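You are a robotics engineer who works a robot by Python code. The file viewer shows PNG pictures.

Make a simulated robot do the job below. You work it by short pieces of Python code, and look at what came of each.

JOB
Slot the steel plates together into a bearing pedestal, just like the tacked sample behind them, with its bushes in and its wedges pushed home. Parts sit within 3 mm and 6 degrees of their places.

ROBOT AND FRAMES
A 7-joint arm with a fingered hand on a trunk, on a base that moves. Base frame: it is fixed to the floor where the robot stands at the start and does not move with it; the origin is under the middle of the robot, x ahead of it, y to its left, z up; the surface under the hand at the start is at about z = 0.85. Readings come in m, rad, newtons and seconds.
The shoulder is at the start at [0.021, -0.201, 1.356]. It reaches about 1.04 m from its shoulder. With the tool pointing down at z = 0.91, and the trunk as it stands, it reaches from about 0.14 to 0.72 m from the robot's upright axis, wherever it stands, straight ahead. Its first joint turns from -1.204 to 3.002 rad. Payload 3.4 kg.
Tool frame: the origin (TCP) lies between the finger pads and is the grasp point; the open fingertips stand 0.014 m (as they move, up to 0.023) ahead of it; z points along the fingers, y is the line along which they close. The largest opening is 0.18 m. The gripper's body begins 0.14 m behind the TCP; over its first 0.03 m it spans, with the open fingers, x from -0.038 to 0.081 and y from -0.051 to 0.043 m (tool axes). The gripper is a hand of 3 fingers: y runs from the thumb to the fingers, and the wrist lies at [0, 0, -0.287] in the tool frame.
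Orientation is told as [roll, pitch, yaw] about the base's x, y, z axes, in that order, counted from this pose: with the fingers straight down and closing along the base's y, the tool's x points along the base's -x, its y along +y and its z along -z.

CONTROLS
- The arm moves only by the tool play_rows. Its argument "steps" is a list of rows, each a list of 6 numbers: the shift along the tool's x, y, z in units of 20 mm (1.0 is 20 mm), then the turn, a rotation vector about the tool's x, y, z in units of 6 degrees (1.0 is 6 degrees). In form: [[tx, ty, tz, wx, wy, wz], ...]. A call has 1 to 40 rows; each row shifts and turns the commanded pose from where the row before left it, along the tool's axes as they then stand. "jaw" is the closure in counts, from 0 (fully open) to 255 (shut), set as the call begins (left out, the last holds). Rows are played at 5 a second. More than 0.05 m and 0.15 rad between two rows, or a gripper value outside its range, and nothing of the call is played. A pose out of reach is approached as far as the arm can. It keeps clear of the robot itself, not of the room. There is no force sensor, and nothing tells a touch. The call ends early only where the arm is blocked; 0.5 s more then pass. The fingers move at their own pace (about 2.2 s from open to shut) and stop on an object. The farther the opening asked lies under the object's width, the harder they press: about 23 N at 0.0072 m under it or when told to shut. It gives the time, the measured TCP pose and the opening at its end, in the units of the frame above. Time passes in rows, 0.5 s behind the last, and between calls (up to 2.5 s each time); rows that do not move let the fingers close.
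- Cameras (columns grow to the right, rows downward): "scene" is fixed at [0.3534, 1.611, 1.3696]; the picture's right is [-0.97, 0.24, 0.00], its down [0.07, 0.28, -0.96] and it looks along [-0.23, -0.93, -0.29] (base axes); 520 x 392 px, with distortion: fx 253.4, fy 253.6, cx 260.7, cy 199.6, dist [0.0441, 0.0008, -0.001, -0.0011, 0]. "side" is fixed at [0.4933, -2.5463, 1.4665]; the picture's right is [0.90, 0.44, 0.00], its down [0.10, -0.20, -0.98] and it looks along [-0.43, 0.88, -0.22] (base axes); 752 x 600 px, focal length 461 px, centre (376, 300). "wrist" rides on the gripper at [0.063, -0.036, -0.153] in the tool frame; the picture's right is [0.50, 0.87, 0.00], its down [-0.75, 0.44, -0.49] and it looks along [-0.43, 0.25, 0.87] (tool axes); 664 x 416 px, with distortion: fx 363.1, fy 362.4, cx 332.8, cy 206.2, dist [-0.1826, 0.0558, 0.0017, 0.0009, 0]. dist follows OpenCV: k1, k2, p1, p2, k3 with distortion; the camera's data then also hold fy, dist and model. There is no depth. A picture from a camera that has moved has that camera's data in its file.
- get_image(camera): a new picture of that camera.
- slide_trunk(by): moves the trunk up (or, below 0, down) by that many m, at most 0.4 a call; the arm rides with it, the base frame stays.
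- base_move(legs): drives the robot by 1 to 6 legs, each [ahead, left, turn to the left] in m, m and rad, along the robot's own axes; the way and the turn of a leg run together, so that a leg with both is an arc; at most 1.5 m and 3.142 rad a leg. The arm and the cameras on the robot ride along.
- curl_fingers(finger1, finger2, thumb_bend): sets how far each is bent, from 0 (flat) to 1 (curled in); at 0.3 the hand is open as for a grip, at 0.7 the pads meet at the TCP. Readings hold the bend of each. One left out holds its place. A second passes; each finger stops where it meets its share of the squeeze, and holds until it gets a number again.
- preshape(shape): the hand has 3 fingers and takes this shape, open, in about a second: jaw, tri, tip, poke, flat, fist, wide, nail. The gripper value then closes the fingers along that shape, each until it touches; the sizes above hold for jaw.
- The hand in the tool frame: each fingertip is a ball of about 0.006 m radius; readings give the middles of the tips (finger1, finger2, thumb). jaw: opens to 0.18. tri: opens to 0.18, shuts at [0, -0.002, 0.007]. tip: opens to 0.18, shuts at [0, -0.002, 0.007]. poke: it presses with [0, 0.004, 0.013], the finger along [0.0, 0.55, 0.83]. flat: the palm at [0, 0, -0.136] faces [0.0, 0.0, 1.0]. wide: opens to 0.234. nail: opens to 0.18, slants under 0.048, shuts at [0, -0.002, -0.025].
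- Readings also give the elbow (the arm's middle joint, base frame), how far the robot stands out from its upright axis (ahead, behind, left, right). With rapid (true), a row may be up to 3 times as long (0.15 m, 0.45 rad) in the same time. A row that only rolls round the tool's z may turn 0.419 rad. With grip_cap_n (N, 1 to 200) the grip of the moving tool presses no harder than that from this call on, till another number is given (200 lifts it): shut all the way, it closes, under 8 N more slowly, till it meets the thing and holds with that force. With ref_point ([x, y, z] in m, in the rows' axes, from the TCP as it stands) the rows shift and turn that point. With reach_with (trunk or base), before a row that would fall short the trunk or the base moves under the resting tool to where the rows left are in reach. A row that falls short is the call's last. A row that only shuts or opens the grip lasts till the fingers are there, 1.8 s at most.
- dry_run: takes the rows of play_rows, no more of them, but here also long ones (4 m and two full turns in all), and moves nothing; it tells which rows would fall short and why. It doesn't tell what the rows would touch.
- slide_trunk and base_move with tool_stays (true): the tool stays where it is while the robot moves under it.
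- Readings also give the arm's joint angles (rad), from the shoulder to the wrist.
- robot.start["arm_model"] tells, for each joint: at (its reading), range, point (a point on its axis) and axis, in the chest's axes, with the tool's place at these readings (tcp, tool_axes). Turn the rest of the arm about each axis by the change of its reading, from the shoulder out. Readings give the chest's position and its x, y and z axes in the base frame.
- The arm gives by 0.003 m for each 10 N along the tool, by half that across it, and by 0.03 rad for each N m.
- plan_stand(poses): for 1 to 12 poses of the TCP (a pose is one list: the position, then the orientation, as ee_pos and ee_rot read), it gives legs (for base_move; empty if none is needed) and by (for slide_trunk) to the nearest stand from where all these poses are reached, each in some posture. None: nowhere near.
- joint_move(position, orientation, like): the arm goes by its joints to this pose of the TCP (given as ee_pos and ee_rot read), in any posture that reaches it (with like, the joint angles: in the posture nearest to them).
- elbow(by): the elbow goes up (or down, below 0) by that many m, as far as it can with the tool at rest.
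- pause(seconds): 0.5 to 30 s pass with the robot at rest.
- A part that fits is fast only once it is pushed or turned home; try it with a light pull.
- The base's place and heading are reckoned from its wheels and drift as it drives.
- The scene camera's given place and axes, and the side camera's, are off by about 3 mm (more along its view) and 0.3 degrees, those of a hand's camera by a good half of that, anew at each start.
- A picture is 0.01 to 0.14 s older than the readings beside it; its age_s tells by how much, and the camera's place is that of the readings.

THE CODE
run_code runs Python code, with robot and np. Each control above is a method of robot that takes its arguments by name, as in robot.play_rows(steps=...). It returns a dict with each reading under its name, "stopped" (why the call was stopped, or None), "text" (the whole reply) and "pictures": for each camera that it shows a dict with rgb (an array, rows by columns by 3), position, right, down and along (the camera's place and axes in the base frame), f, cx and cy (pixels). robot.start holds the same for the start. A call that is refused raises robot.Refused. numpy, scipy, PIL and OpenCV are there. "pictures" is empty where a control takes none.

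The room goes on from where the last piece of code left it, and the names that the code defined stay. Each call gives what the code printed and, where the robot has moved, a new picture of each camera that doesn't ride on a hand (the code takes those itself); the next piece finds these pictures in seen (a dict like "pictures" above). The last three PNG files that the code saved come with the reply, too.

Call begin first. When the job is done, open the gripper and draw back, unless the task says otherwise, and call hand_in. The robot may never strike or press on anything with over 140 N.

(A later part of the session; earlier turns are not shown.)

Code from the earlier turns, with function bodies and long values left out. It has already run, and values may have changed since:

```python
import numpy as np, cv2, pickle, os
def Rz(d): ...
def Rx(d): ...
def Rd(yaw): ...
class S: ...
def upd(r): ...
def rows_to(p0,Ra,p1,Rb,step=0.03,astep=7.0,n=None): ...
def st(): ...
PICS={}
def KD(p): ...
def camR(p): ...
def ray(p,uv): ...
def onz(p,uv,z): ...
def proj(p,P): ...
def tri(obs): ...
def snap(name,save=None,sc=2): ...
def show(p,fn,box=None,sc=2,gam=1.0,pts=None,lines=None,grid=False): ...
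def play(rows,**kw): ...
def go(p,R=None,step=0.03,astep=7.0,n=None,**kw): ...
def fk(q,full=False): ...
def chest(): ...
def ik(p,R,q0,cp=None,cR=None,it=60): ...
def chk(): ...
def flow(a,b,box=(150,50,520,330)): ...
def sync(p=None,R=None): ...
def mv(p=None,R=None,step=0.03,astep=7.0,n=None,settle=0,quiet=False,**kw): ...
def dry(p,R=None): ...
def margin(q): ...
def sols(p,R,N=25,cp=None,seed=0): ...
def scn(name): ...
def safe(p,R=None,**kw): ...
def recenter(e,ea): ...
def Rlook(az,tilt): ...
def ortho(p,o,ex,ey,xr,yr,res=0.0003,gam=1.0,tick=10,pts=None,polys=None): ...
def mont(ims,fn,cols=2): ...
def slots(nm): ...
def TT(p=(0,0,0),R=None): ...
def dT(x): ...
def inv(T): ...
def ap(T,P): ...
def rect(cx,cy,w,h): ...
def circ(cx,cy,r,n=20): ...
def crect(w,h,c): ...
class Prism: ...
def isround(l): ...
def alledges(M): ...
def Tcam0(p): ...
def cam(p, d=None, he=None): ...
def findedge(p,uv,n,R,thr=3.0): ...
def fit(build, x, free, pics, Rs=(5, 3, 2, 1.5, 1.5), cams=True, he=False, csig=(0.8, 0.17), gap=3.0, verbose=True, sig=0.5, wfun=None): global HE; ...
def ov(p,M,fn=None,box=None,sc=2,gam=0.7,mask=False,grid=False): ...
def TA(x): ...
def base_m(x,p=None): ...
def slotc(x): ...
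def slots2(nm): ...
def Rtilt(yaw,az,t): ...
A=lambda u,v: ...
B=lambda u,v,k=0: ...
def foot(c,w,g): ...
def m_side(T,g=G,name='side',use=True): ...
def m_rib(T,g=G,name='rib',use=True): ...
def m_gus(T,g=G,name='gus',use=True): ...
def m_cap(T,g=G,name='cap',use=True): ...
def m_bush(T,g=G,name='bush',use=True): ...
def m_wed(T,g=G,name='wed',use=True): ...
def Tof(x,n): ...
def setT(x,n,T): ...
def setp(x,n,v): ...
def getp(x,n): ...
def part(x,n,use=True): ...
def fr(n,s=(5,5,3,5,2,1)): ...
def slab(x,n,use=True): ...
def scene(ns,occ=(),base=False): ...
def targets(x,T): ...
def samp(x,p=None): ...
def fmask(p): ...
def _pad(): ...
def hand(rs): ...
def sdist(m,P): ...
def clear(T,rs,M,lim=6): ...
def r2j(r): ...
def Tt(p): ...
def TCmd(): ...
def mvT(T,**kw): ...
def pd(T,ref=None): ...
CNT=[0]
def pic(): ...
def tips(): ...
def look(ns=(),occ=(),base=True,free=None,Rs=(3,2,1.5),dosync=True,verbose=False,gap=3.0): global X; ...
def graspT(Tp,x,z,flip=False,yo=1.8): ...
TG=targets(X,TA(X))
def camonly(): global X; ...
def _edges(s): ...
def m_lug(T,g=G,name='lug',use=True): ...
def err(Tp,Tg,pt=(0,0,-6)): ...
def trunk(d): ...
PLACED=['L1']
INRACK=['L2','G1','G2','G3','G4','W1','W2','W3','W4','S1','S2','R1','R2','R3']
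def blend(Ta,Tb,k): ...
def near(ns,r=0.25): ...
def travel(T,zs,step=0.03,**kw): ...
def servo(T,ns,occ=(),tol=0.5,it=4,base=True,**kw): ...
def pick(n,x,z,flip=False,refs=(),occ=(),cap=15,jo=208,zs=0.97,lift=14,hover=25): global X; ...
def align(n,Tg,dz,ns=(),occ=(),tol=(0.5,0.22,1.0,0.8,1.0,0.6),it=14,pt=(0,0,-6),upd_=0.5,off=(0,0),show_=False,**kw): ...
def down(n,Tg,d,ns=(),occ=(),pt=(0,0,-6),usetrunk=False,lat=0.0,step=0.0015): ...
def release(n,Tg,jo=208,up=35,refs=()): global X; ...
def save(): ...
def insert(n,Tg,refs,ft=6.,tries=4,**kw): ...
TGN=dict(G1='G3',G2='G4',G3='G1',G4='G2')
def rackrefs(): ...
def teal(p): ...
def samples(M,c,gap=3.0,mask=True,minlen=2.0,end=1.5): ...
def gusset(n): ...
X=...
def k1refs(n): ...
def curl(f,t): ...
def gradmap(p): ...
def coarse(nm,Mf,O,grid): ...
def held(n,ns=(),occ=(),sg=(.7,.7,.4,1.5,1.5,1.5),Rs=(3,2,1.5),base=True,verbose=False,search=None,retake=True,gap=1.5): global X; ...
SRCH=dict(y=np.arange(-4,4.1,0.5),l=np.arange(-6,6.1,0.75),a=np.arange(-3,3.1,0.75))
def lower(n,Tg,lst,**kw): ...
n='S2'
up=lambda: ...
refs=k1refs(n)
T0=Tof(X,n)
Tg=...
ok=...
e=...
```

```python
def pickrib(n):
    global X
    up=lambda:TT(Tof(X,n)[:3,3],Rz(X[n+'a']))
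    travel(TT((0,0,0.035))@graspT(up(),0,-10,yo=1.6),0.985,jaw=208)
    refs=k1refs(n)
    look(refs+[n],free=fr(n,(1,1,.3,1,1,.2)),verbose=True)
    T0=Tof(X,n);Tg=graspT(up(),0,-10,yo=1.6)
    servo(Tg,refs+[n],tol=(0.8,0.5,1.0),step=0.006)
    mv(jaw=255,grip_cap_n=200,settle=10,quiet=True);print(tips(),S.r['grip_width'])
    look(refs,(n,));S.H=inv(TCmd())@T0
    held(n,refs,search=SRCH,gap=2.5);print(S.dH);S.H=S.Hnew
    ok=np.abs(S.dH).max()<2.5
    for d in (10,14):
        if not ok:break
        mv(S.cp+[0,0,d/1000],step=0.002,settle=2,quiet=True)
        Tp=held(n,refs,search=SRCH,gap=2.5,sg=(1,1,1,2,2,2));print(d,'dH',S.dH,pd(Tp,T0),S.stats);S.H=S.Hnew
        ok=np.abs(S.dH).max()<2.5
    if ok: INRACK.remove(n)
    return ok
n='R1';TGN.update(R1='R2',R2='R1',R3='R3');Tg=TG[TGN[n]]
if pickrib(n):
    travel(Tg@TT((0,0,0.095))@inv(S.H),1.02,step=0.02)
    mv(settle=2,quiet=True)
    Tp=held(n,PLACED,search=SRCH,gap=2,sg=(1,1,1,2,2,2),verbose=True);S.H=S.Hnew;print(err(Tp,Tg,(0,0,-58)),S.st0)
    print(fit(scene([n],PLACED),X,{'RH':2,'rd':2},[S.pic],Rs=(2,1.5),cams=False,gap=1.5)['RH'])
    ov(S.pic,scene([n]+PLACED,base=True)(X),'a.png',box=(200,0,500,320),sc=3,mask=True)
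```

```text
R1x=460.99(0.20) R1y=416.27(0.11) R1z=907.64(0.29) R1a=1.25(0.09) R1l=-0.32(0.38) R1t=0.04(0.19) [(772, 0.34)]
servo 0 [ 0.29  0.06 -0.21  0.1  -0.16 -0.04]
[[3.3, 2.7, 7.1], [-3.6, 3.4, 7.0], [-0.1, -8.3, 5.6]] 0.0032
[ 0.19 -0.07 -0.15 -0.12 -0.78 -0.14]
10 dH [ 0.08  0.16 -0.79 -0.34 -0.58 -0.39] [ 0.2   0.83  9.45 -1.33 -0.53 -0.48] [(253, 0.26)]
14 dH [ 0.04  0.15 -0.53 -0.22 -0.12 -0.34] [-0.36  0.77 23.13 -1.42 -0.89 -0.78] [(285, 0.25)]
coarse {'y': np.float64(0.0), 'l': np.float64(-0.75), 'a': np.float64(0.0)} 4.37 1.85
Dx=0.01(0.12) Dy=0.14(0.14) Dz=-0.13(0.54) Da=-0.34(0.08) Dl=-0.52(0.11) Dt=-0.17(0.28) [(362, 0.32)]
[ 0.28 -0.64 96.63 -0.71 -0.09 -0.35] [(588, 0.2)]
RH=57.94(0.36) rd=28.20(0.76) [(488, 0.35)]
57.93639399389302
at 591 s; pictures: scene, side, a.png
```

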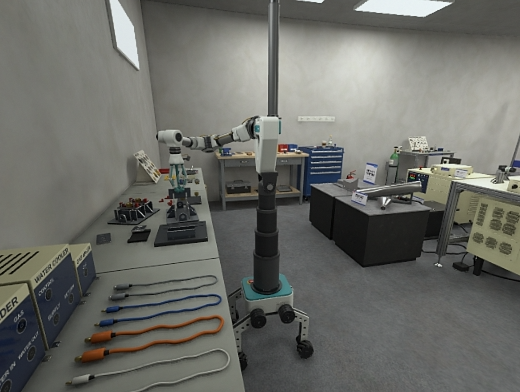

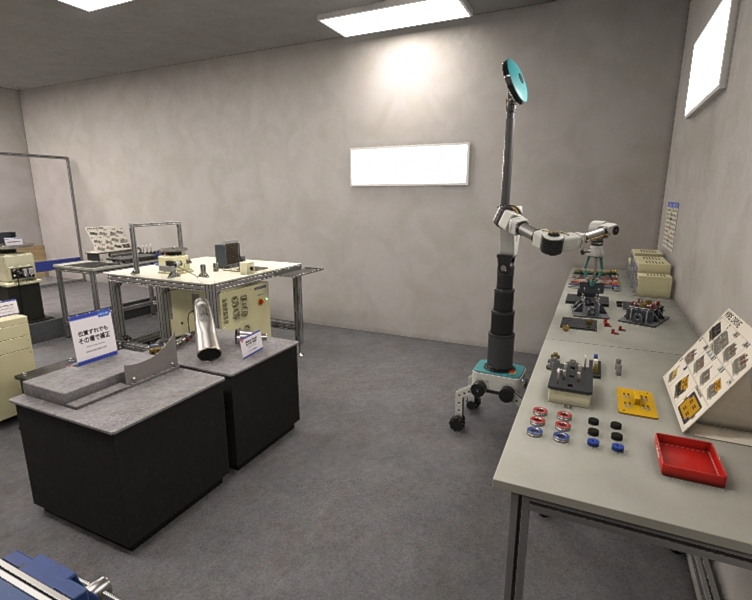

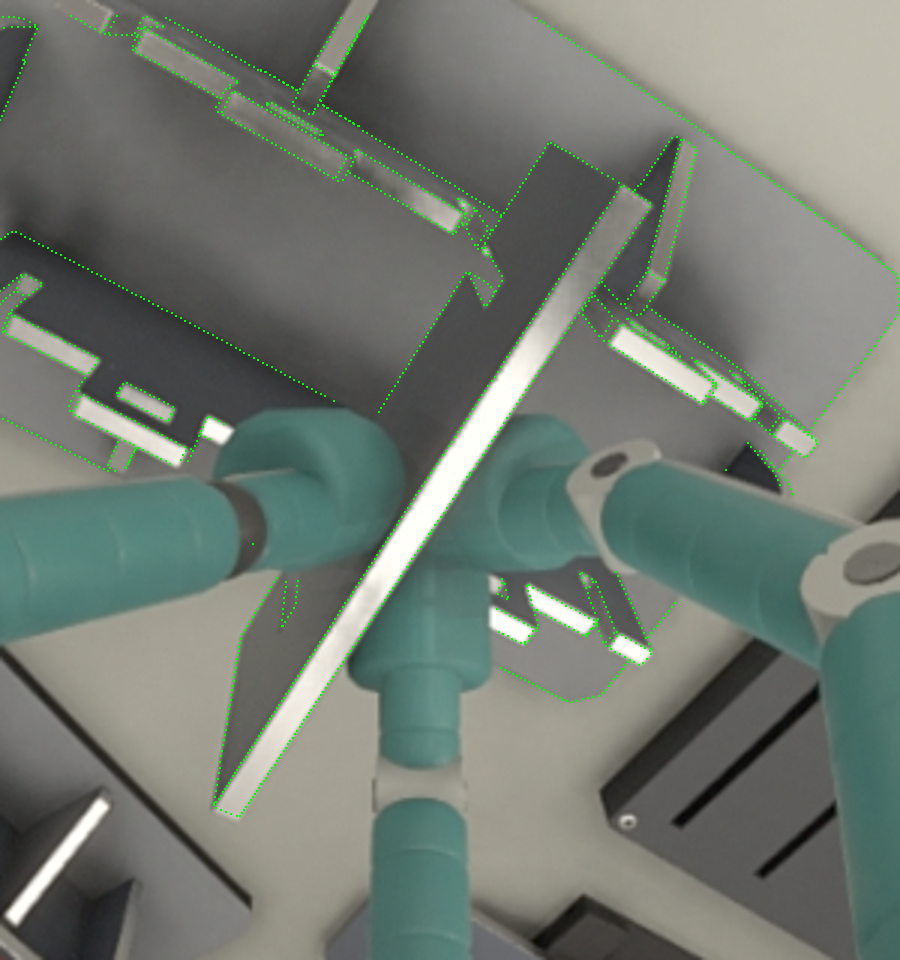

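```python
def asm():
    a=Tof(X,'S1')@TT((0,0,0.06));b=Tof(X,'S2')@TT((0,0,0.06));m=(a[:3,3]+b[:3,3])/2
    T=TT([m[0],m[1],X['bz']/1000],Rz((X['S1a']+X['S2a'])/2-90));return T
def slide_in(n,Tg,zs,pt,refs,lim=1.2,gain=0.5,step=0.002,gap=2.5):
    for dz in zs:
        T=Tg@TT((0,0,dz/1000))@inv(S.H)
        Tb=blend(TCmd(),T,gain);Tb[2,3]=T[2,3]
        mvT(Tb,step=step,settle=2,quiet=True)
        Tp=held(n,refs,gap=gap,sg=(.7,.7,1,1.5,1.5,1.5));e=err(Tp,Tg,pt);print(' dz',dz,e,'dH',S.dH,'dev',S.dev[:3])
        if dz>0 and (np.abs(S.dH[:3]).max()>lim or np.abs(S.dH[3:]).max()>2.5 or e[2]-dz>2.2): print('  resists');return False
    return True
TG2=targets(X,asm());print(pd(asm(),TA(X)))
Tg=TG2[TGN[n]];PT=(0,0,-58)
mvT(Tg@TT((0,0,0.066))@inv(S.H),step=0.008,settle=2,quiet=True);held(n,PLACED,gap=2.5)
ok=align(n,Tg,60.5,PLACED,tol=(0.5,0.45,0.9,0.8,0.5,0.4),pt=PT,gap=2.5)
if ok: ok=slide_in(n,Tg,[56,52,42,33,29,25],PT,PLACED)
if ok: ok=slide_in(n,Tg,[17,9,3,0],PT,PLACED)
print(ok)
```

```text
[-0.05  0.3   0.    0.    0.   -0.07]
 aligned 0 [ 0.12 -0.34 -0.23 -0.01  0.23  0.34] dH [ 0.03  0.04 -0.02 -0.02 -0.1  -0.08]
 dz 56 [ 1.26 -0.37 56.09 -0.04  0.21  0.34] dH [ 0.    0.03 -0.09 -0.02 -0.07 -0.05] dev [-1.29 -0.22 -0.21]
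 dz 52 [ 0.29  0.58 51.83 -0.15 -0.12 -0.18] dH [ 0.01  0.04 -0.09 -0.05 -0.09  0.05] dev [0.55 0.86 0.13]
 dz 42 [ 0.13  0.52 41.44 -0.3  -0.07 -0.19] dH [ 0.02  0.05 -0.16 -0.03 -0.21  0.11] dev [0.03 0.39 0.43]
 dz 33 [-0.22 -0.11 33.66  0.04 -0.2  -0.51] dH [ 0.03  0.07 -0.15 -0.36  0.06 -0.01] dev [ 0.46 -0.54 -0.83]
 dz 29 [-1.19  0.44 28.23 -0.06  0.34 -0.25] dH [ 0.02  0.07 -0.21 -0.12 -0.26  0.02] dev [0.64 0.49 0.59]
 dz 25 [ 0.24  0.3  25.11 -0.14  0.31  0.18] dH [ 0.02  0.08 -0.22 -0.17 -0.25  0.4 ] dev [-0.91  0.13 -0.35]
 dz 17 [ 0.27  0.11 15.46 -0.05 -0.19 -0.18] dH [-0.01  0.25 -0.13 -0.02 -0.28 -0.19] dev [ 0.11 -0.35  1.4 ]
 dz 9 [ 0.24  0.15 10.6  -0.47 -0.3  -0.46] dH [ 0.02  0.17 -0.03 -0.3  -0.68 -0.27] dev [ 0.1   0.5  -1.59]
 dz 3 [ 0.2  -0.32  1.79 -0.98 -0.38 -0.05] dH [ 0.02  0.15 -0.15 -0.34 -0.91 -0.49] dev [0.1  0.16 1.11]
 dz 0 [ 0.35 -0.78 -0.32 -1.18 -0.51 -0.19] dH [ 0.05  0.11  0.01 -0.06 -1.09 -1.09] dev [-0.01 -0.07  0.37]
True
at 606 s; pictures: scene, side
```

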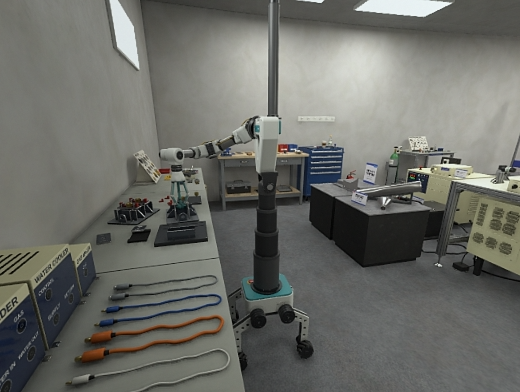

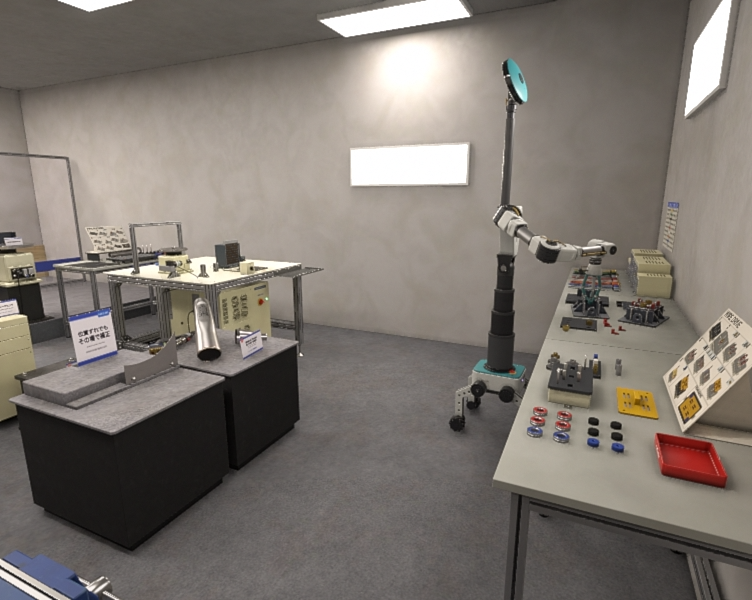

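```python
e=down(n,Tg,1.2,PLACED,pt=PT)
release(n,Tg,refs=PLACED,up=45,jo=220);save()
def rib_to(n):
    Tg=TG2[TGN[n]]
    travel(Tg@TT((0,0,0.095))@inv(S.H),1.02,step=0.02)
    mv(settle=2,quiet=True)
    Tp=held(n,PLACED,search=SRCH,gap=2,sg=(1,1,1,2,2,2));S.H=S.Hnew;print(err(Tp,Tg,PT),S.dH,S.st0,S.stats)
    mvT(Tg@TT((0,0,0.066))@inv(S.H),step=0.008,settle=2,quiet=True);held(n,PLACED,gap=2.5)
    ok=align(n,Tg,60.5,PLACED,tol=(0.5,0.45,0.9,0.8,0.5,0.4),pt=PT,gap=2.5)
    if ok: ok=slide_in(n,Tg,[56,51,41,33,29,24,14,4,-0.5],PT,PLACED)
    if ok: release(n,Tg,refs=PLACED,up=45,jo=220);save()
    return ok
n='R2'
if pickrib(n): print(rib_to(n))
ov(S.pic,scene(PLACED,base=True)(X),'a.png',sc=1.6,mask=True)
```

```text
down 1.2 [ 0.17 -0.43 -1.38 -1.02 -0.11 -0.45] dH [ 0.02  0.15 -0.15 -0.33 -1.   -0.31] dev [-0.14  0.17 -0.31]
placed R1 [ 0.13  0.4  -1.54 -0.87 -0.14 -0.31] [(1249, 0.28), (1048, 0.19)]
R2x=460.06(0.22) R2y=461.60(0.12) R2z=907.54(0.28) R2a=1.28(0.09) R2l=-0.06(0.36) R2t=-0.00(0.19) [(532, 0.24)]
servo 2 [-0.    0.37  0.77  0.15 -0.2  -0.05]
[[1.8, 4.2, 5.7], [-4.4, 5.1, 4.8], [0.4, -6.0, 6.3]] 0.0059
[ 0.35  0.79 -0.17 -0.23 -1.39  0.08]
10 dH [ 0.15  0.24 -1.   -0.04 -0.73 -1.25] [-0.65  1.85 10.76 -2.11 -1.18 -0.27] [(247, 0.29)]
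14 dH [ 0.11  0.34 -0.68 -2.06  0.26  0.34] [ 0.54  1.64 22.51 -1.8  -0.87 -2.39] [(288, 0.3)]
[-0.25  0.57 93.61  0.48 -0.44 -1.37] [ 0.03  0.39 -0.34 -1.33  0.16 -0.43] [(572, 0.19)] [(355, 0.36)]
 aligned 1 [-0.17  0.18  0.11 -0.19  0.11  0.09] dH [ 0.03 -0.01 -0.01 -0.05  0.03  0.02]
 dz 56 [-0.12 -0.43 56.24 -0.18  0.07  0.07] dH [ 0.02 -0.01  0.04 -0.04  0.01 -0.01] dev [ 0.07 -0.41 -0.2 ]
 dz 51 [ 0.46  0.33 51.76  0.19 -0.05 -0.18] dH [ 0.04 -0.02  0.07 -0.29 -0.16 -0.04] dev [-0.42  0.26 -0.69]
 dz 41 [ 0.11  0.04 40.83  0.35 -0.03 -0.09] dH [ 0.04 -0.03  0.07 -0.2  -0.01  0.03] dev [ 0.16 -0.34  0.23]
 dz 33 [ 0.17 -0.3  33.11 -0.09  0.3  -0.15] dH [ 0.04 -0.03  0.06 -0.25 -0.03  0.07] dev [-0.38 -0.07 -0.06]
 dz 29 [ 0.18  0.26 29.49 -0.06 -0.35 -0.56] dH [ 0.04 -0.03  0.08 -0.26 -0.   -0.3 ] dev [ 0.34  0.49 -0.39]
 dz 24 [ 0.37  0.05 23.48  0.19 -0.01 -0.26] dH [0.02 0.01 0.03 0.04 0.24 0.01] dev [-0.41 -0.34  0.54]
 dz 14 [ 0.24  0.41 13.07  0.01  1.03 -0.24] dH [ 0.03  0.06 -0.19 -0.49 -0.04  0.99] dev [-0.97  0.32  0.73]
 dz 4 [ 0.56  0.03  4.83 -0.02 -0.9  -0.26] dH [ 0.   -0.11  0.22 -0.47 -0.17 -0.82] dev [ 0.79  0.04 -0.58]
 dz -0.5 [ 0.76  0.53  2.67 -0.12 -1.68 -0.18] dH [-0.1  -0.16  0.21  0.04 -0.27 -1.26] dev [ 0.52  0.82 -2.9 ]
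placed R2 [ 0.2  -0.38 -0.87  0.75 -0.37  0.42] [(674, 0.62), (934, 0.24)]
True
at 657 s; pictures: scene, side, a.png
```

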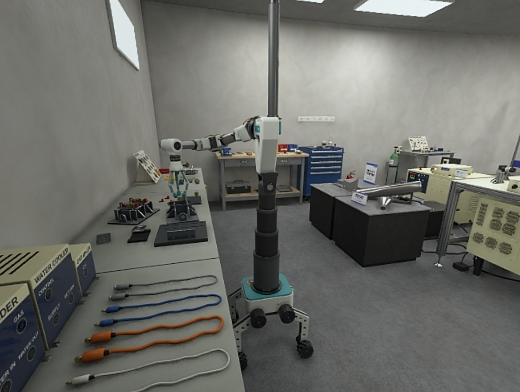

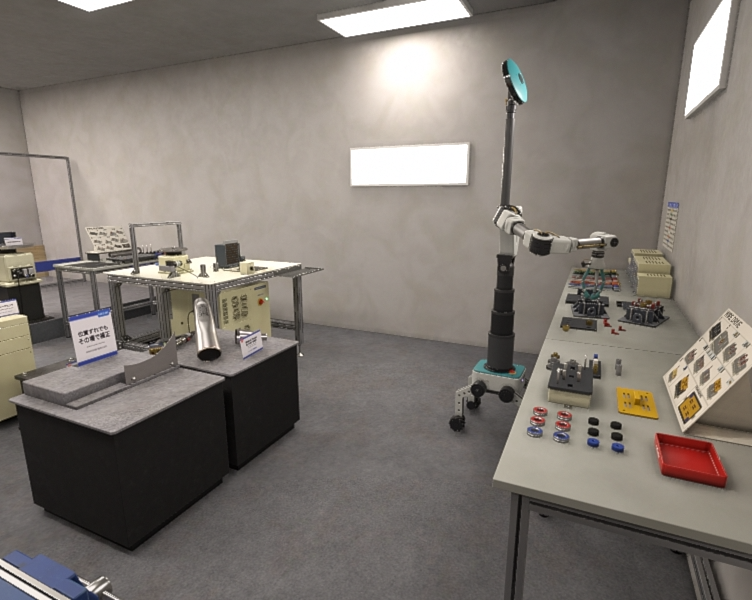

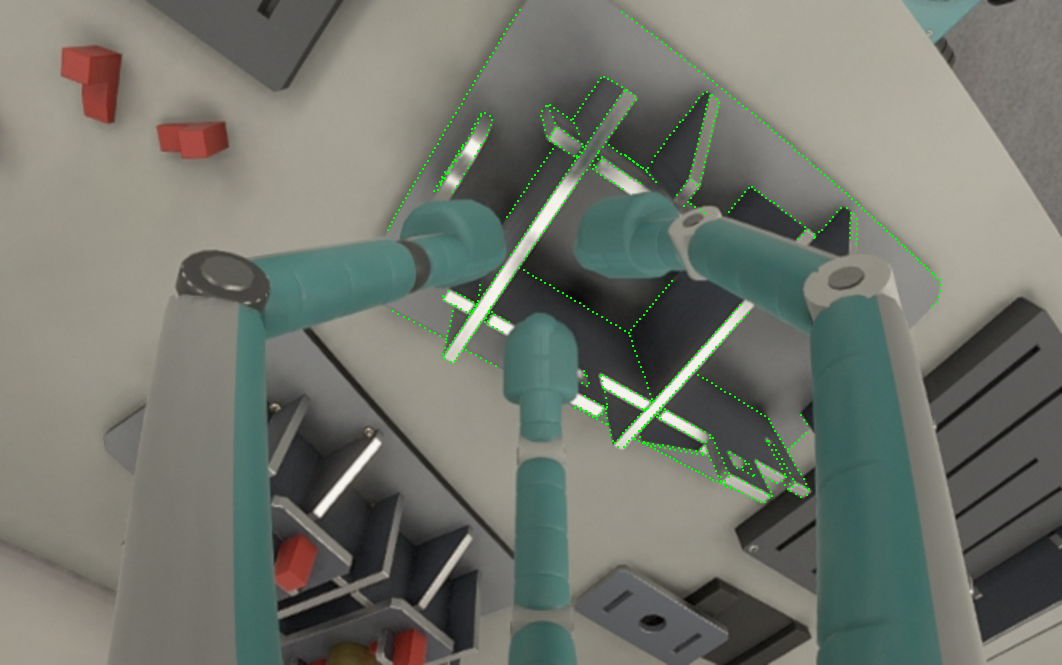

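```python
pa='p%03d'%(CNT[0]-1);pb='p%03d'%(CNT[0]-2)
print(PICS[pa]['d'],PICS[pb]['d'],PICS[S.pic]['d'])
mont([ov(q,scene(PLACED,base=True)(X),None,box=(220,0,480,260),sc=3,mask=True) for q in (pb,pa)],'m.png')
def survey(poses,names=None,jaw=60,sg=(1,1,1,1,1,1)):
    global X
    ns=[]
    for pp,R in poses:
        travel(TT(pp,R),max(1.0,pp[2]));mv(settle=4,quiet=True,jaw=jaw);ns.append(look(PLACED,gap=4))
    for n in (names or PLACED):
        X=fit(scene([n],[m for m in PLACED if m!=n]),X,fr(n,sg),ns,Rs=(3,2,1.5),verbose=False,gap=2.5,cams=False)
        print(n,err(Tof(X,n),TG[TGN.get(n,n)],(0,0,0)),S.stats)
    return ns
ns=survey([([0.49,0.06,1.0],Rd(60)),([0.48,0.10,1.0],Rd(200))])
print([PICS[q]['d'].round(2) for q in ns])
ov(ns[0],scene(PLACED,base=True)(X),'a.png',box=(150,0,520,330),sc=2.8,mask=True)
```

```text
[-0.3442 -0.1454 -2.0304  0.3506 -0.1238  0.0507] [-0.2071 -1.4697 -1.0424  0.0925 -0.1048 -0.0478] [-0.7537 -0.2387 -0.2599  0.067  -0.0344 -0.0465]
L1 [-0.11 -0.22 -0.31  0.05 -0.18 -0.1 ] [(51, 0.16), (63, 0.14)]
L2 [-0.   -0.11 -0.51 -0.08 -0.26  0.22] [(36, 0.18), (0, 0)]
G1 [ 0.27 -0.15 -0.41 -0.47  0.03  0.37] [(41, 0.19), (64, 0.17)]
G2 [ 0.25 -0.75 -0.13 -0.12  0.03  0.12] [(36, 0.12), (0, 0)]
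G3 [-0.09 -0.48 -0.34 -0.25  0.22  0.11] [(47, 0.22), (20, 0.18)]
G4 [-0.19 -0.68 -0.56 -0.04 -0.45 -0.  ] [(37, 0.25), (11, 0.25)]
S1 [ 0.17 -0.07 -0.39 -0.05 -0.06 -0.14] [(297, 0.24), (350, 0.26)]
S2 [ 0.11 -0.22 -0.26 -0.31  0.28  0.  ] [(253, 0.18), (224, 0.36)]
R1 [ 0.2   0.46 -1.28 -0.41 -0.06 -0.03] [(184, 0.12), (193, 0.3)]
R2 [ 0.23 -0.11 -0.78  1.06 -0.26  0.45] [(181, 0.16), (185, 0.18)]
[array([-0.17,  0.91, -0.33,  0.11,  0.04, -0.19]), array([-0.83,  1.9 ,  0.11, -0.26, -0.13, -0.08])]
at 668 s; pictures: scene, side, m.png, a.png
```

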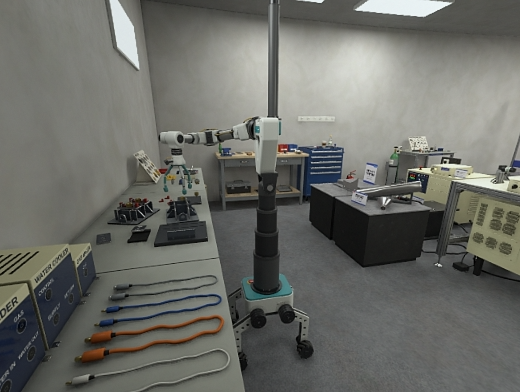

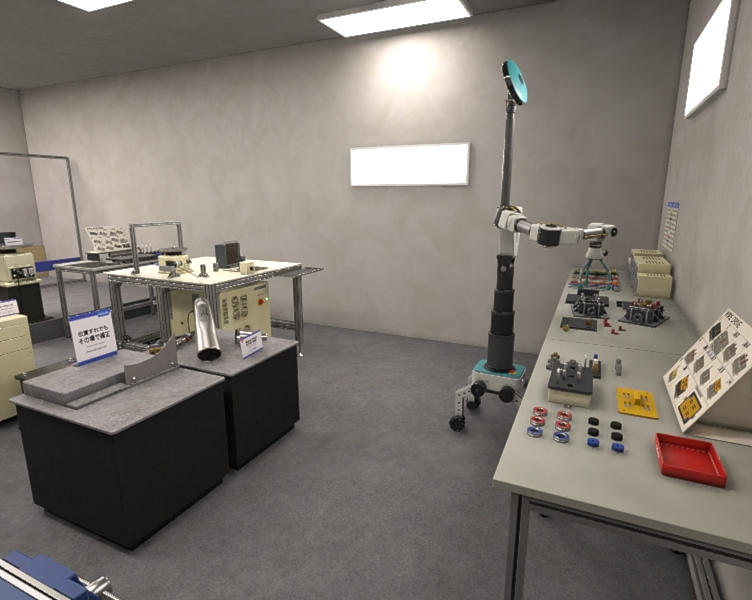

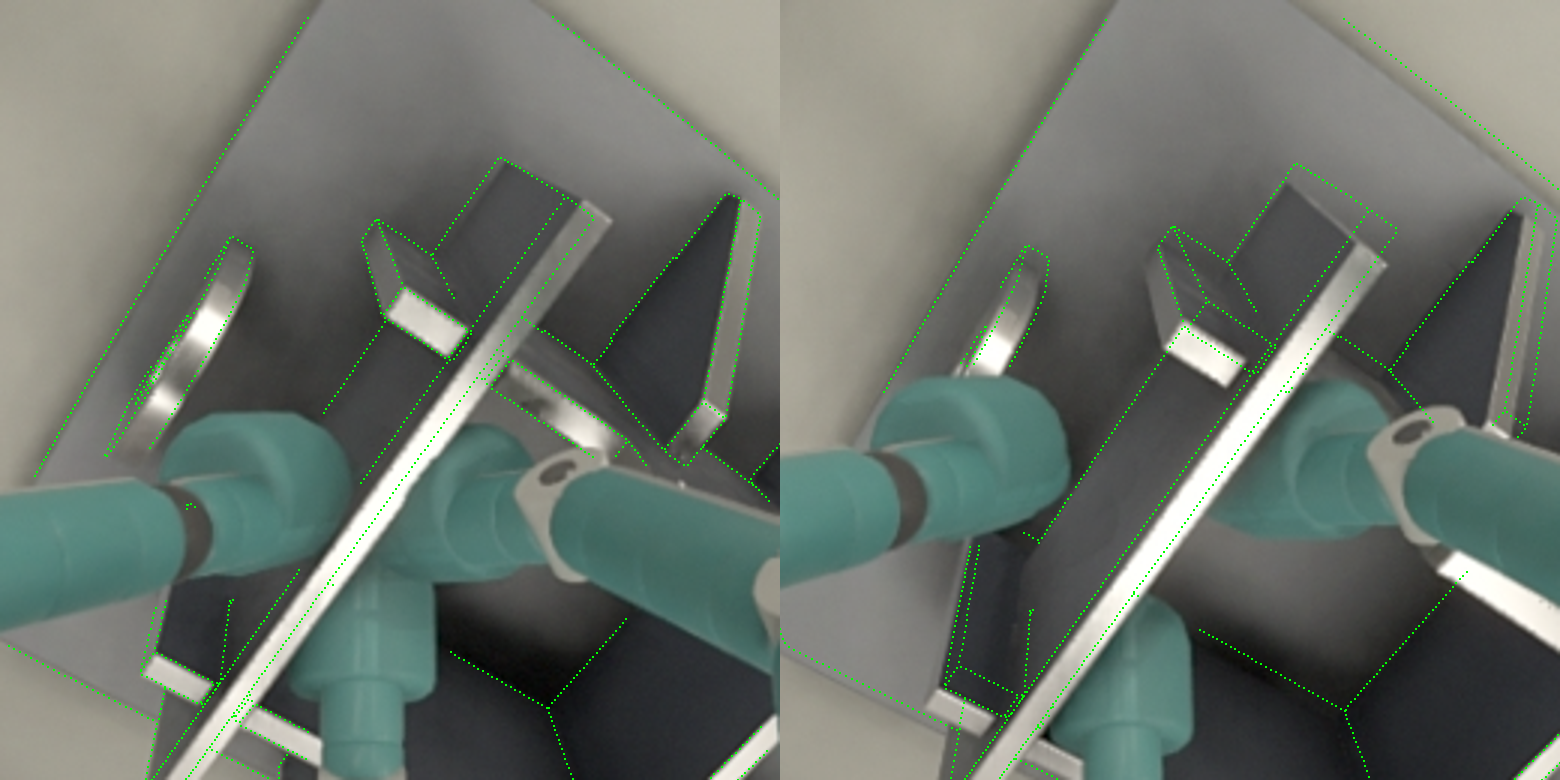

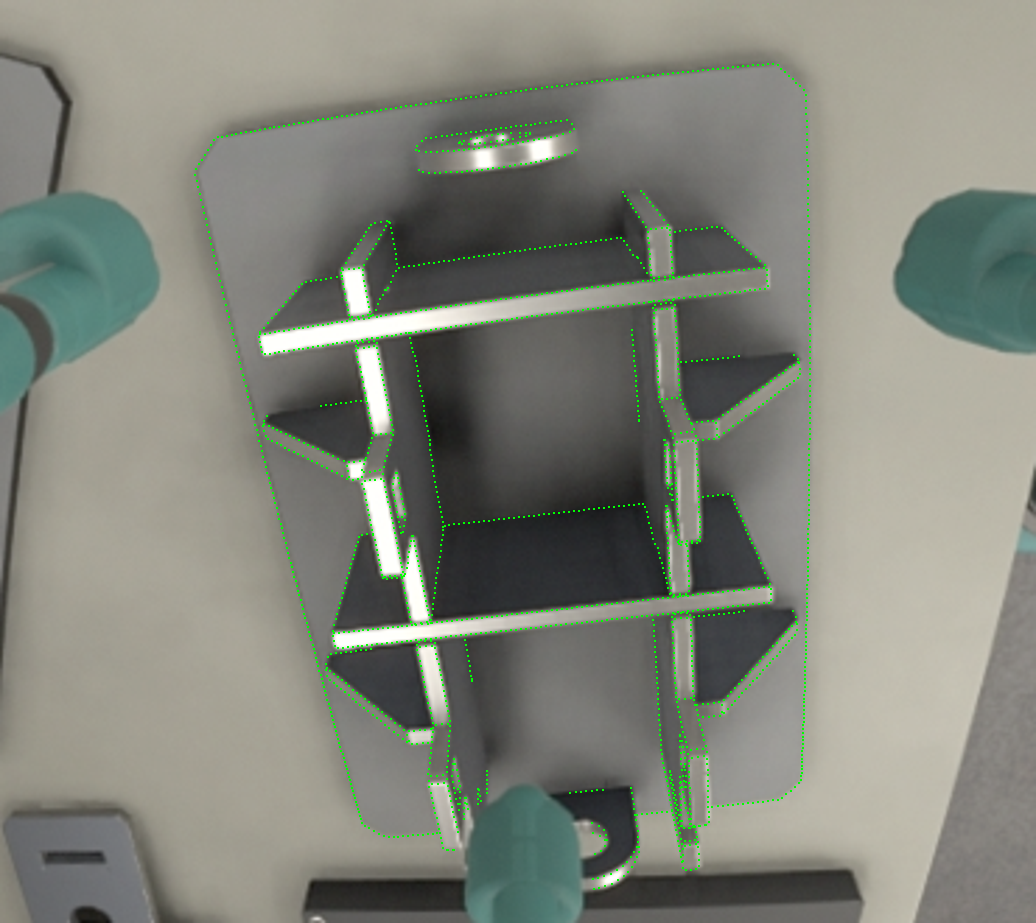

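```python
def moveasm(D):
    """apply world transform D to the base plate and all placed parts"""
    T=D@TA(X);X.update(bx=T[0,3]*1000,by=T[1,3]*1000,ba=np.degrees(np.arctan2(T[1,0],T[0,0])))
    for m in PLACED:setT(X,m,D@Tof(X,m))
def rebase(ns,stat):
    global X,TG,TG2
    x=dict(X);setp(x,'D',[0,0,0]);c=TT(TA(X)[:3,3]);M0=scene(PLACED,base=True)(X);St=stat(X)
    import copy
    def b(x,p):
        D=c@Tof(x,'D')@inv(c);M=[]
        for m in M0:
            m2=copy.copy(m);m2.T=D@m.T;M.append(m2)
        return M+St
    x=fit(b,x,fr('D',(2,2,0,1,0,0)),ns,Rs=(3,2,1.5),gap=4)
    moveasm(c@Tof(x,'D')@inv(c));TG=targets(X,TA(X));TG2=targets(X,asm())
rebase(ns,lambda x:scene(['K1','K2','W1','W2','W3','W4','R3','C1'])(x)+samp(x))
n='R3'
if pickrib(n): print(rib_to(n))
ov(S.pic,scene(PLACED,base=True)(X),'a.png',sc=1.6,mask=True)
```

```text
Dx=0.33(0.10) Dy=-0.11(0.09) Da=0.10(0.03) [(1575, 0.22), (1223, 0.24)]
R3x=459.13(0.31) R3y=506.40(0.13) R3z=906.83(0.29) R3a=1.22(0.09) R3l=-0.15(0.38) R3t=-0.05(0.19) [(405, 0.11)]
servo 2 [ 0.14  0.13  0.66  0.15  0.09 -0.11]
[[3.1, 3.8, 7.2], [-4.6, 4.5, 6.3], [-0.2, -8.0, 6.4]] 0.0049
[-0.38  0.73 -0.16 -0.33 -1.67 -0.36]
10 dH [-0.05  0.2  -0.68  0.16  0.32 -0.14] [-1.04  0.71 10.   -1.35 -0.46 -0.2 ] [(242, 0.23)]
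14 dH [ 0.01  0.13 -0.31 -0.7  -0.54 -0.09] [ 0.58  0.98 22.94 -1.85 -0.59 -0.89] [(281, 0.2)]
[-2.46  0.09 95.63 -0.75  0.22 -0.82] [ 0.07 -0.01  0.7  -0.45 -0.46  0.4 ] [(560, 0.21)] [(370, 0.28)]
 aligned 0 [ 0.16 -0.32  0.38 -0.15 -0.06 -0.27] dH [ 0.04 -0.03  0.05 -0.05 -0.06 -0.  ]
 dz 56 [-0.13  0.35 56.88 -0.12  0.04 -0.22] dH [ 0.01 -0.09  0.32  0.   -0.    0.09] dev [ 0.14  0.66 -0.53]
 dz 51 [ 0.22 -0.44 52.16 -0.01  0.33  0.35] dH [ 0.04 -0.13  0.48  0.04  0.01  0.32] dev [-0.49 -0.56 -0.71]
 dz 41 [ 0.02  0.   40.12  0.02 -0.1  -0.14] dH [ 0.08 -0.12  0.39  0.02 -0.01 -0.23] dev [0.35 0.22 1.29]
 dz 33 [-0.72  0.54 33.06  0.52  0.26  0.31] dH [ 0.13 -0.1   0.41  0.5   0.53  0.23] dev [0.55 0.15 0.35]
 dz 29 [ 0.12  0.28 30.24 -0.09  0.21 -0.28] dH [ 0.01 -0.09  0.37 -0.08 -0.08  0.19] dev [-0.62  0.37 -0.86]
 dz 24 [ 0.35 -0.42 24.47 -0.27  0.76  1.14] dH [ 0.16  0.2  -0.25  0.89 -0.2   1.4 ] dev [-0.57 -0.61 -0.75]
 dz 14 [ 1.5  -0.03 22.15 -0.9   1.22  0.98] dH [ 0.51  0.84 -0.2   0.64 -1.14  1.75] dev [-1.59  0.35 -8.3 ]
  resists
False
at 706 s; pictures: scene, side, a.png
```

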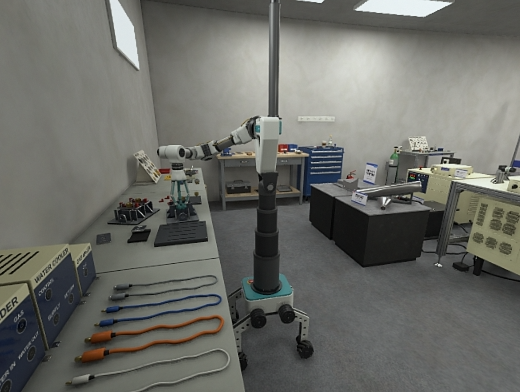

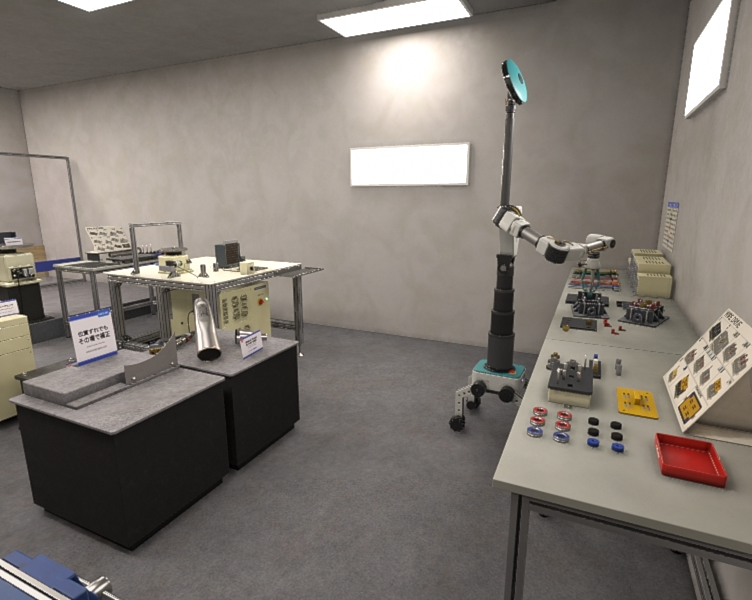

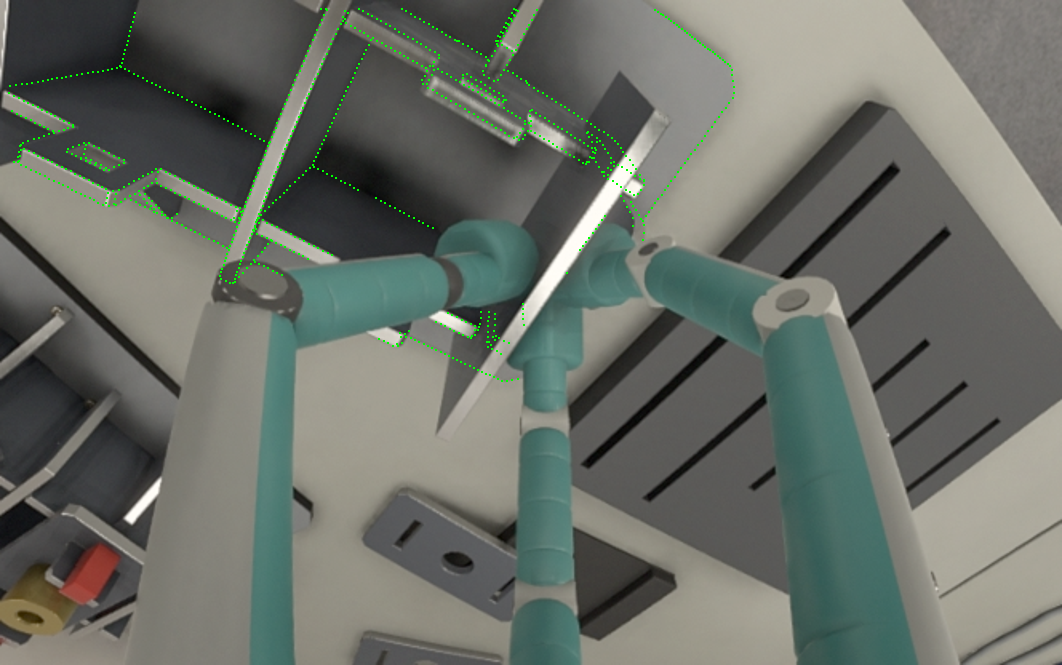

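```python
Tg=TG2[TGN[n]]
mv(S.cp+[0,0,0.008],step=0.002,settle=3,quiet=True)
SR2=dict(z=np.arange(-2,10.1,1),x=np.arange(-2,2.1,1),y=np.arange(-2,2.1,0.5),l=np.arange(-3,3.1,1),t=np.arange(-3,3.1,1),a=[-1.5,0,1.5])
Tp=held(n,PLACED,gap=1.5,sg=(2,2,4,3,3,3),search=SR2,verbose=True);print(err(Tp,Tg,PT),err(Tp,Tg,(0,0,-29)),S.dev,S.st0,tips(),PICS[S.pic]['d'])
ov(S.pic,scene(PLACED+[n],base=True)(X),'a.png',box=(250,20,470,290),sc=4,mask=True)
```

```text
coarse {'z': np.float64(-2.0), 'x': np.float64(0.0), 'y': np.float64(1.0), 'l': np.float64(-1.0), 't': np.float64(-1.0), 'a': np.float64(0.0)} 4.45 1.96
Dx=0.72(0.10) Dy=1.08(0.20) Dz=-2.26(0.72) Da=0.61(0.09) Dl=-1.22(0.12) Dt=1.08(0.28) [(456, 0.21)]
[ 0.9   0.23 21.69 -1.05  0.37  1.1 ] [ 1.08  0.77 21.68 -1.05  0.37  1.1 ] [ 1.6  -0.11  6.39  0.09 -0.17 -0.15] [(624, 0.35)] [[2.2, 4.1, 6.1], [-4.6, 4.5, 6.3], [-0.4, -6.9, 4.7]] [-0.0958  0.8084 -0.7126 -0.1059 -0.6664  0.1752]
at 708 s; pictures: scene, side, a.png
```

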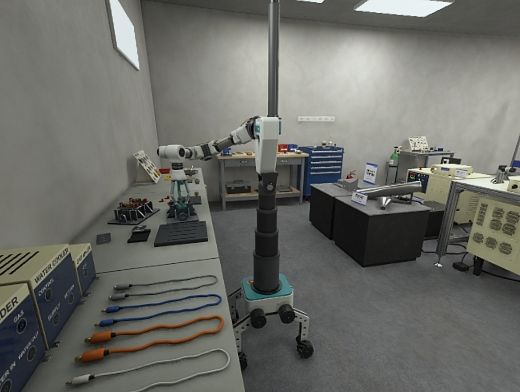

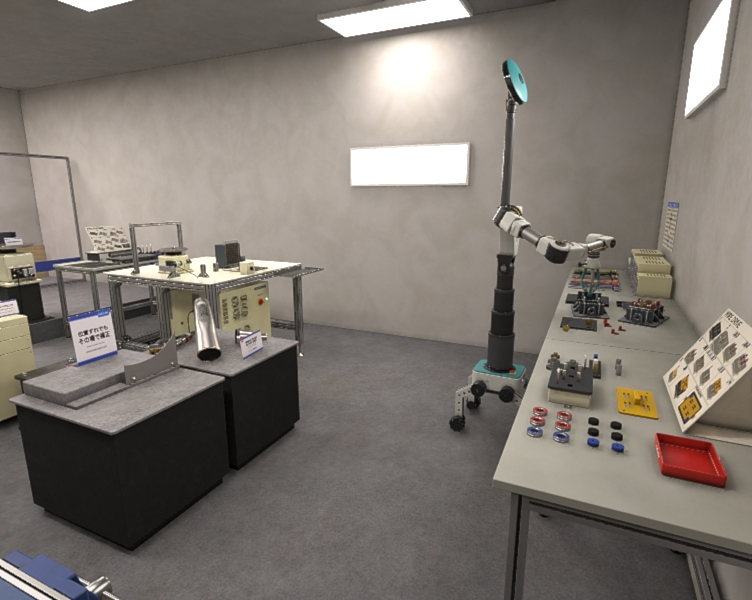

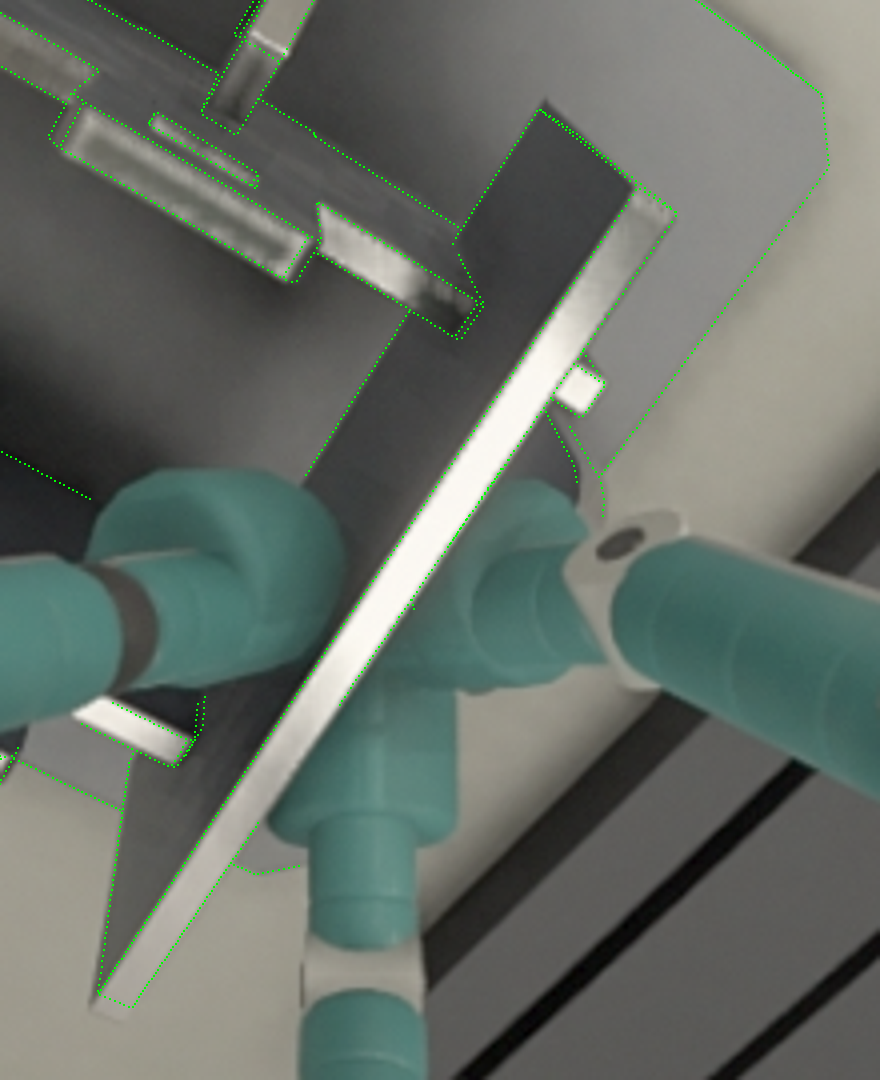

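```python
mv(S.cp+[0,0,0.010],step=0.002,settle=3,quiet=True)
def held_ms(n,refs,starts,retake=True,sg=(2,2,4,3,3,3),Rs=(3,2,1.5)):
    """multi-start fit of the held part along the camera ray; prints the inlier share"""
    global X
    held(n,refs,gap=1.5,retake=retake);H0=S.Hnew.copy();Hs=S.H.copy();out=[]
    for dz in starts:
        Tp=TCmd()@H0;c=cam(S.pic)['position'];g=TCmd()[:3,3];v=(c-g)/np.linalg.norm(c-g)
        S.H=inv(TCmd())@TT(v*dz/1000)@Tp
        Tp=held(n,refs,gap=1.0,retake=False,sg=sg,Rs=Rs);r=PICS[S.pic]['res'][0]
        out.append(((np.abs(r)<0.5).sum(),S.Hnew.copy(),Tp));print('  start',dz,pd(S.Hnew,Hs),out[-1][0],len(r))
    b=max(out,key=lambda o:o[0]);S.H=Hs;S.Hnew=b[1];setT(X,n,b[2]);return b[2]
Tp=held_ms(n,PLACED,[0,3,6,9]);print(err(Tp,Tg,PT),err(Tp,Tg,(0,0,-29)),S.dev,S.st0,PICS[S.pic]['d'])
ov(S.pic,scene(PLACED+[n],base=True)(X),'a.png',box=(250,20,470,290),sc=4,mask=True)
```

```text
start 0 [ 0.3   0.18  0.66 -0.48  0.76 -0.25] 641 746
  start 3 [ 0.31  0.1   0.93 -0.46  0.79 -0.23] 619 748
  start 6 [ 0.72 -0.06  1.47 -0.39  1.32 -0.09] 605 750
  start 9 [ 1.6  -0.2   1.87 -0.32  2.27  0.16] 604 738
[-0.64  0.3  31.6  -0.32  0.89 -0.01] [-0.19  0.46 31.6  -0.32  0.89 -0.01] [-0. -0.  0. -0.  0.  0.] [(644, 0.27)] [ 0.8682  1.026  -0.9135 -0.2051 -0.0429 -0.0973]
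at 709 s; pictures: scene, side, a.png
```

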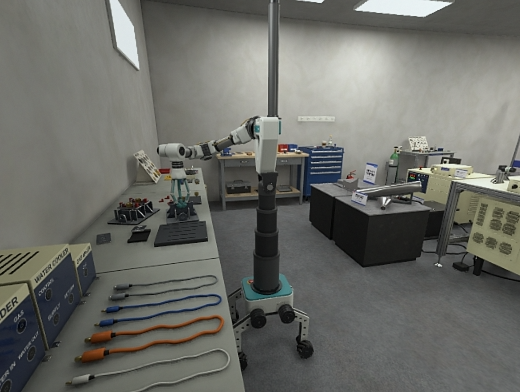

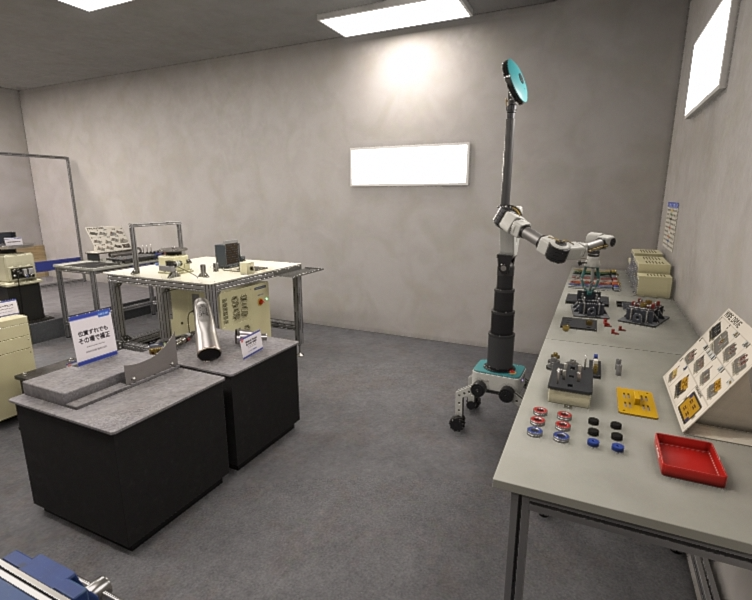

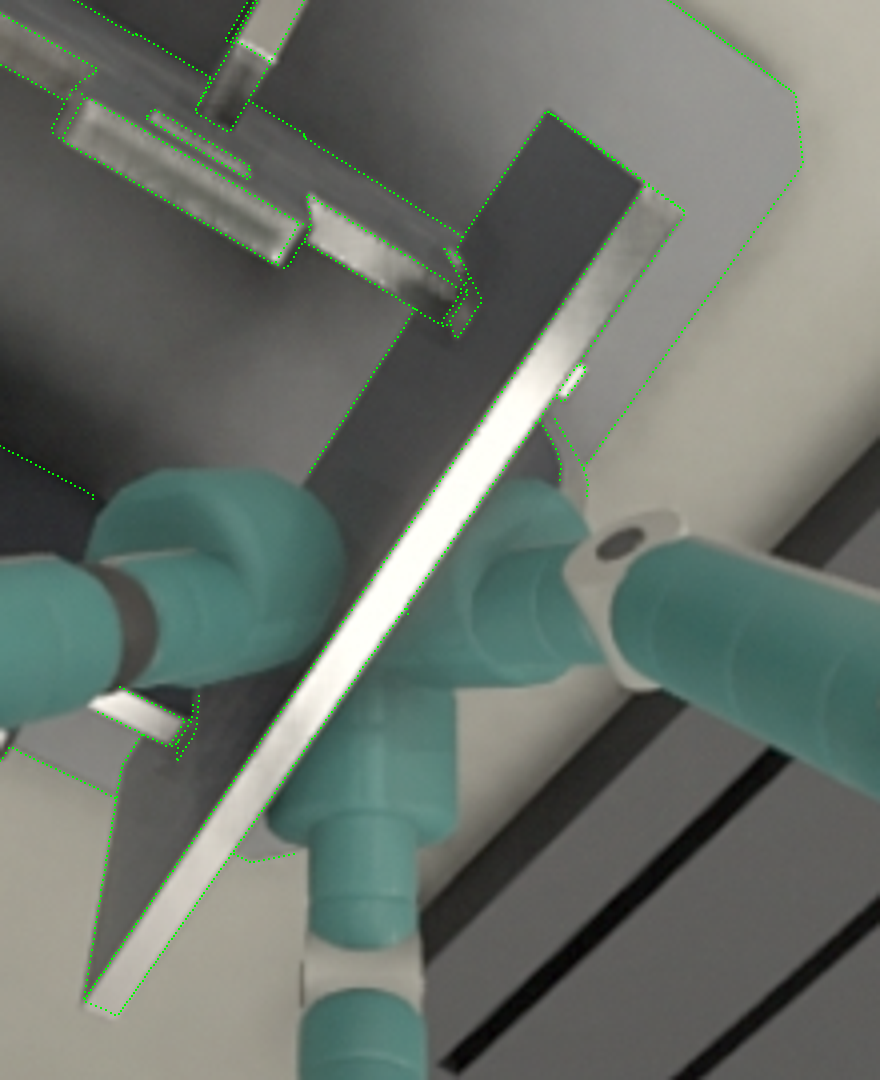

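```python
S.H=S.Hnew
mv(jaw=255,grip_cap_n=12,settle=5,quiet=True)
held(n,PLACED,gap=1.5,sg=(1,1,1,2,2,2));print(S.dH,tips());S.H=S.Hnew
ok=align(n,Tg,31.5,PLACED,tol=(0.45,0.35,1.2,0.8,0.6,0.3),pt=(0,0,-29),gap=1.5,show_=True,upd_=0.3)
if ok: ok=slide_in(n,Tg,[28,25,22,19,15,11,7,3,-0.5],(0,0,-29),PLACED,gap=1.5,step=0.001)
print(ok)
```

```text
[ 0.13 -0.88 -0.01  0.74  1.18 -0.04] [[3.5, 3.9, 7.6], [-4.6, 4.1, 7.6], [-0.1, -9.5, 6.0]]
 al 0 [-0.14 -0.59  0.05  0.3   0.35  0.09] dH [ 0.01 -0.09  0.07  0.06  0.1  -0.24]
 al 1 [ 0.39 -0.44 -0.04  0.26  0.49  0.01] dH [ 0.04 -0.01 -0.04 -0.09  0.13  0.44]
 al 2 [-0.02 -0.07  0.07  0.17  0.29  0.15] dH [ 0.06 -0.03  0.05  0.08  0.02  0.08]
 aligned 2 [-0.02 -0.07  0.07  0.17  0.29  0.15] dH [ 0.06 -0.03  0.05  0.08  0.02  0.08]
 dz 28 [-0.61  0.18 28.42  0.7   0.31  0.2 ] dH [-0.01  0.12 -0.23  0.08  0.46  0.12] dev [ 0.51 -0.11 -0.68]
 dz 25 [ 0.47  0.33 23.91  0.86  0.11  0.15] dH [-0.01  0.1  -0.44  0.07  1.24  0.15] dev [-0.75  0.07  0.63]
 dz 22 [ 1.36  0.11 19.87  1.47  0.04 -0.05] dH [-0.03  0.05 -0.39  0.08  1.82  0.08] dev [-1.11 -0.42  1.71]
 dz 19 [-0.15  0.38 20.37  1.3  -0.88  0.03] dH [-0.02 -0.18  0.18 -0.06  1.06 -0.71] dev [ 1.11  0.34 -1.21]
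 dz 15 [-0.09  0.49 15.11  1.22 -0.89  0.11] dH [ 0.09 -0.23  0.14 -0.    0.9  -0.83] dev [0.26 0.24 0.02]
 dz 11 [-0.64  0.4  11.72  0.37 -1.42  0.33] dH [ 0.01 -0.25  0.19  0.16  0.47 -1.48] dev [ 0.86  0.43 -0.51]
 dz 7 [-0.1   0.37  7.07  0.55 -0.33  0.27] dH [-0.09 -0.02 -0.09  0.62  0.59 -0.45] dev [-0.45 -0.06 -0.18]
 dz 3 [ 0.05  0.52  2.71  0.34 -0.29  0.14] dH [-0.06 -0.12 -0.33  0.5   0.42 -0.33] dev [-0.08  0.43 -0.03]
 dz -0.5 [ 0.2  -0.1  -0.43 -0.67 -0.07  0.33] dH [-0.11  0.01 -0.08  0.12 -0.75 -0.17] dev [-0.28 -0.18 -0.12]
True
at 726 s; pictures: scene, side
```

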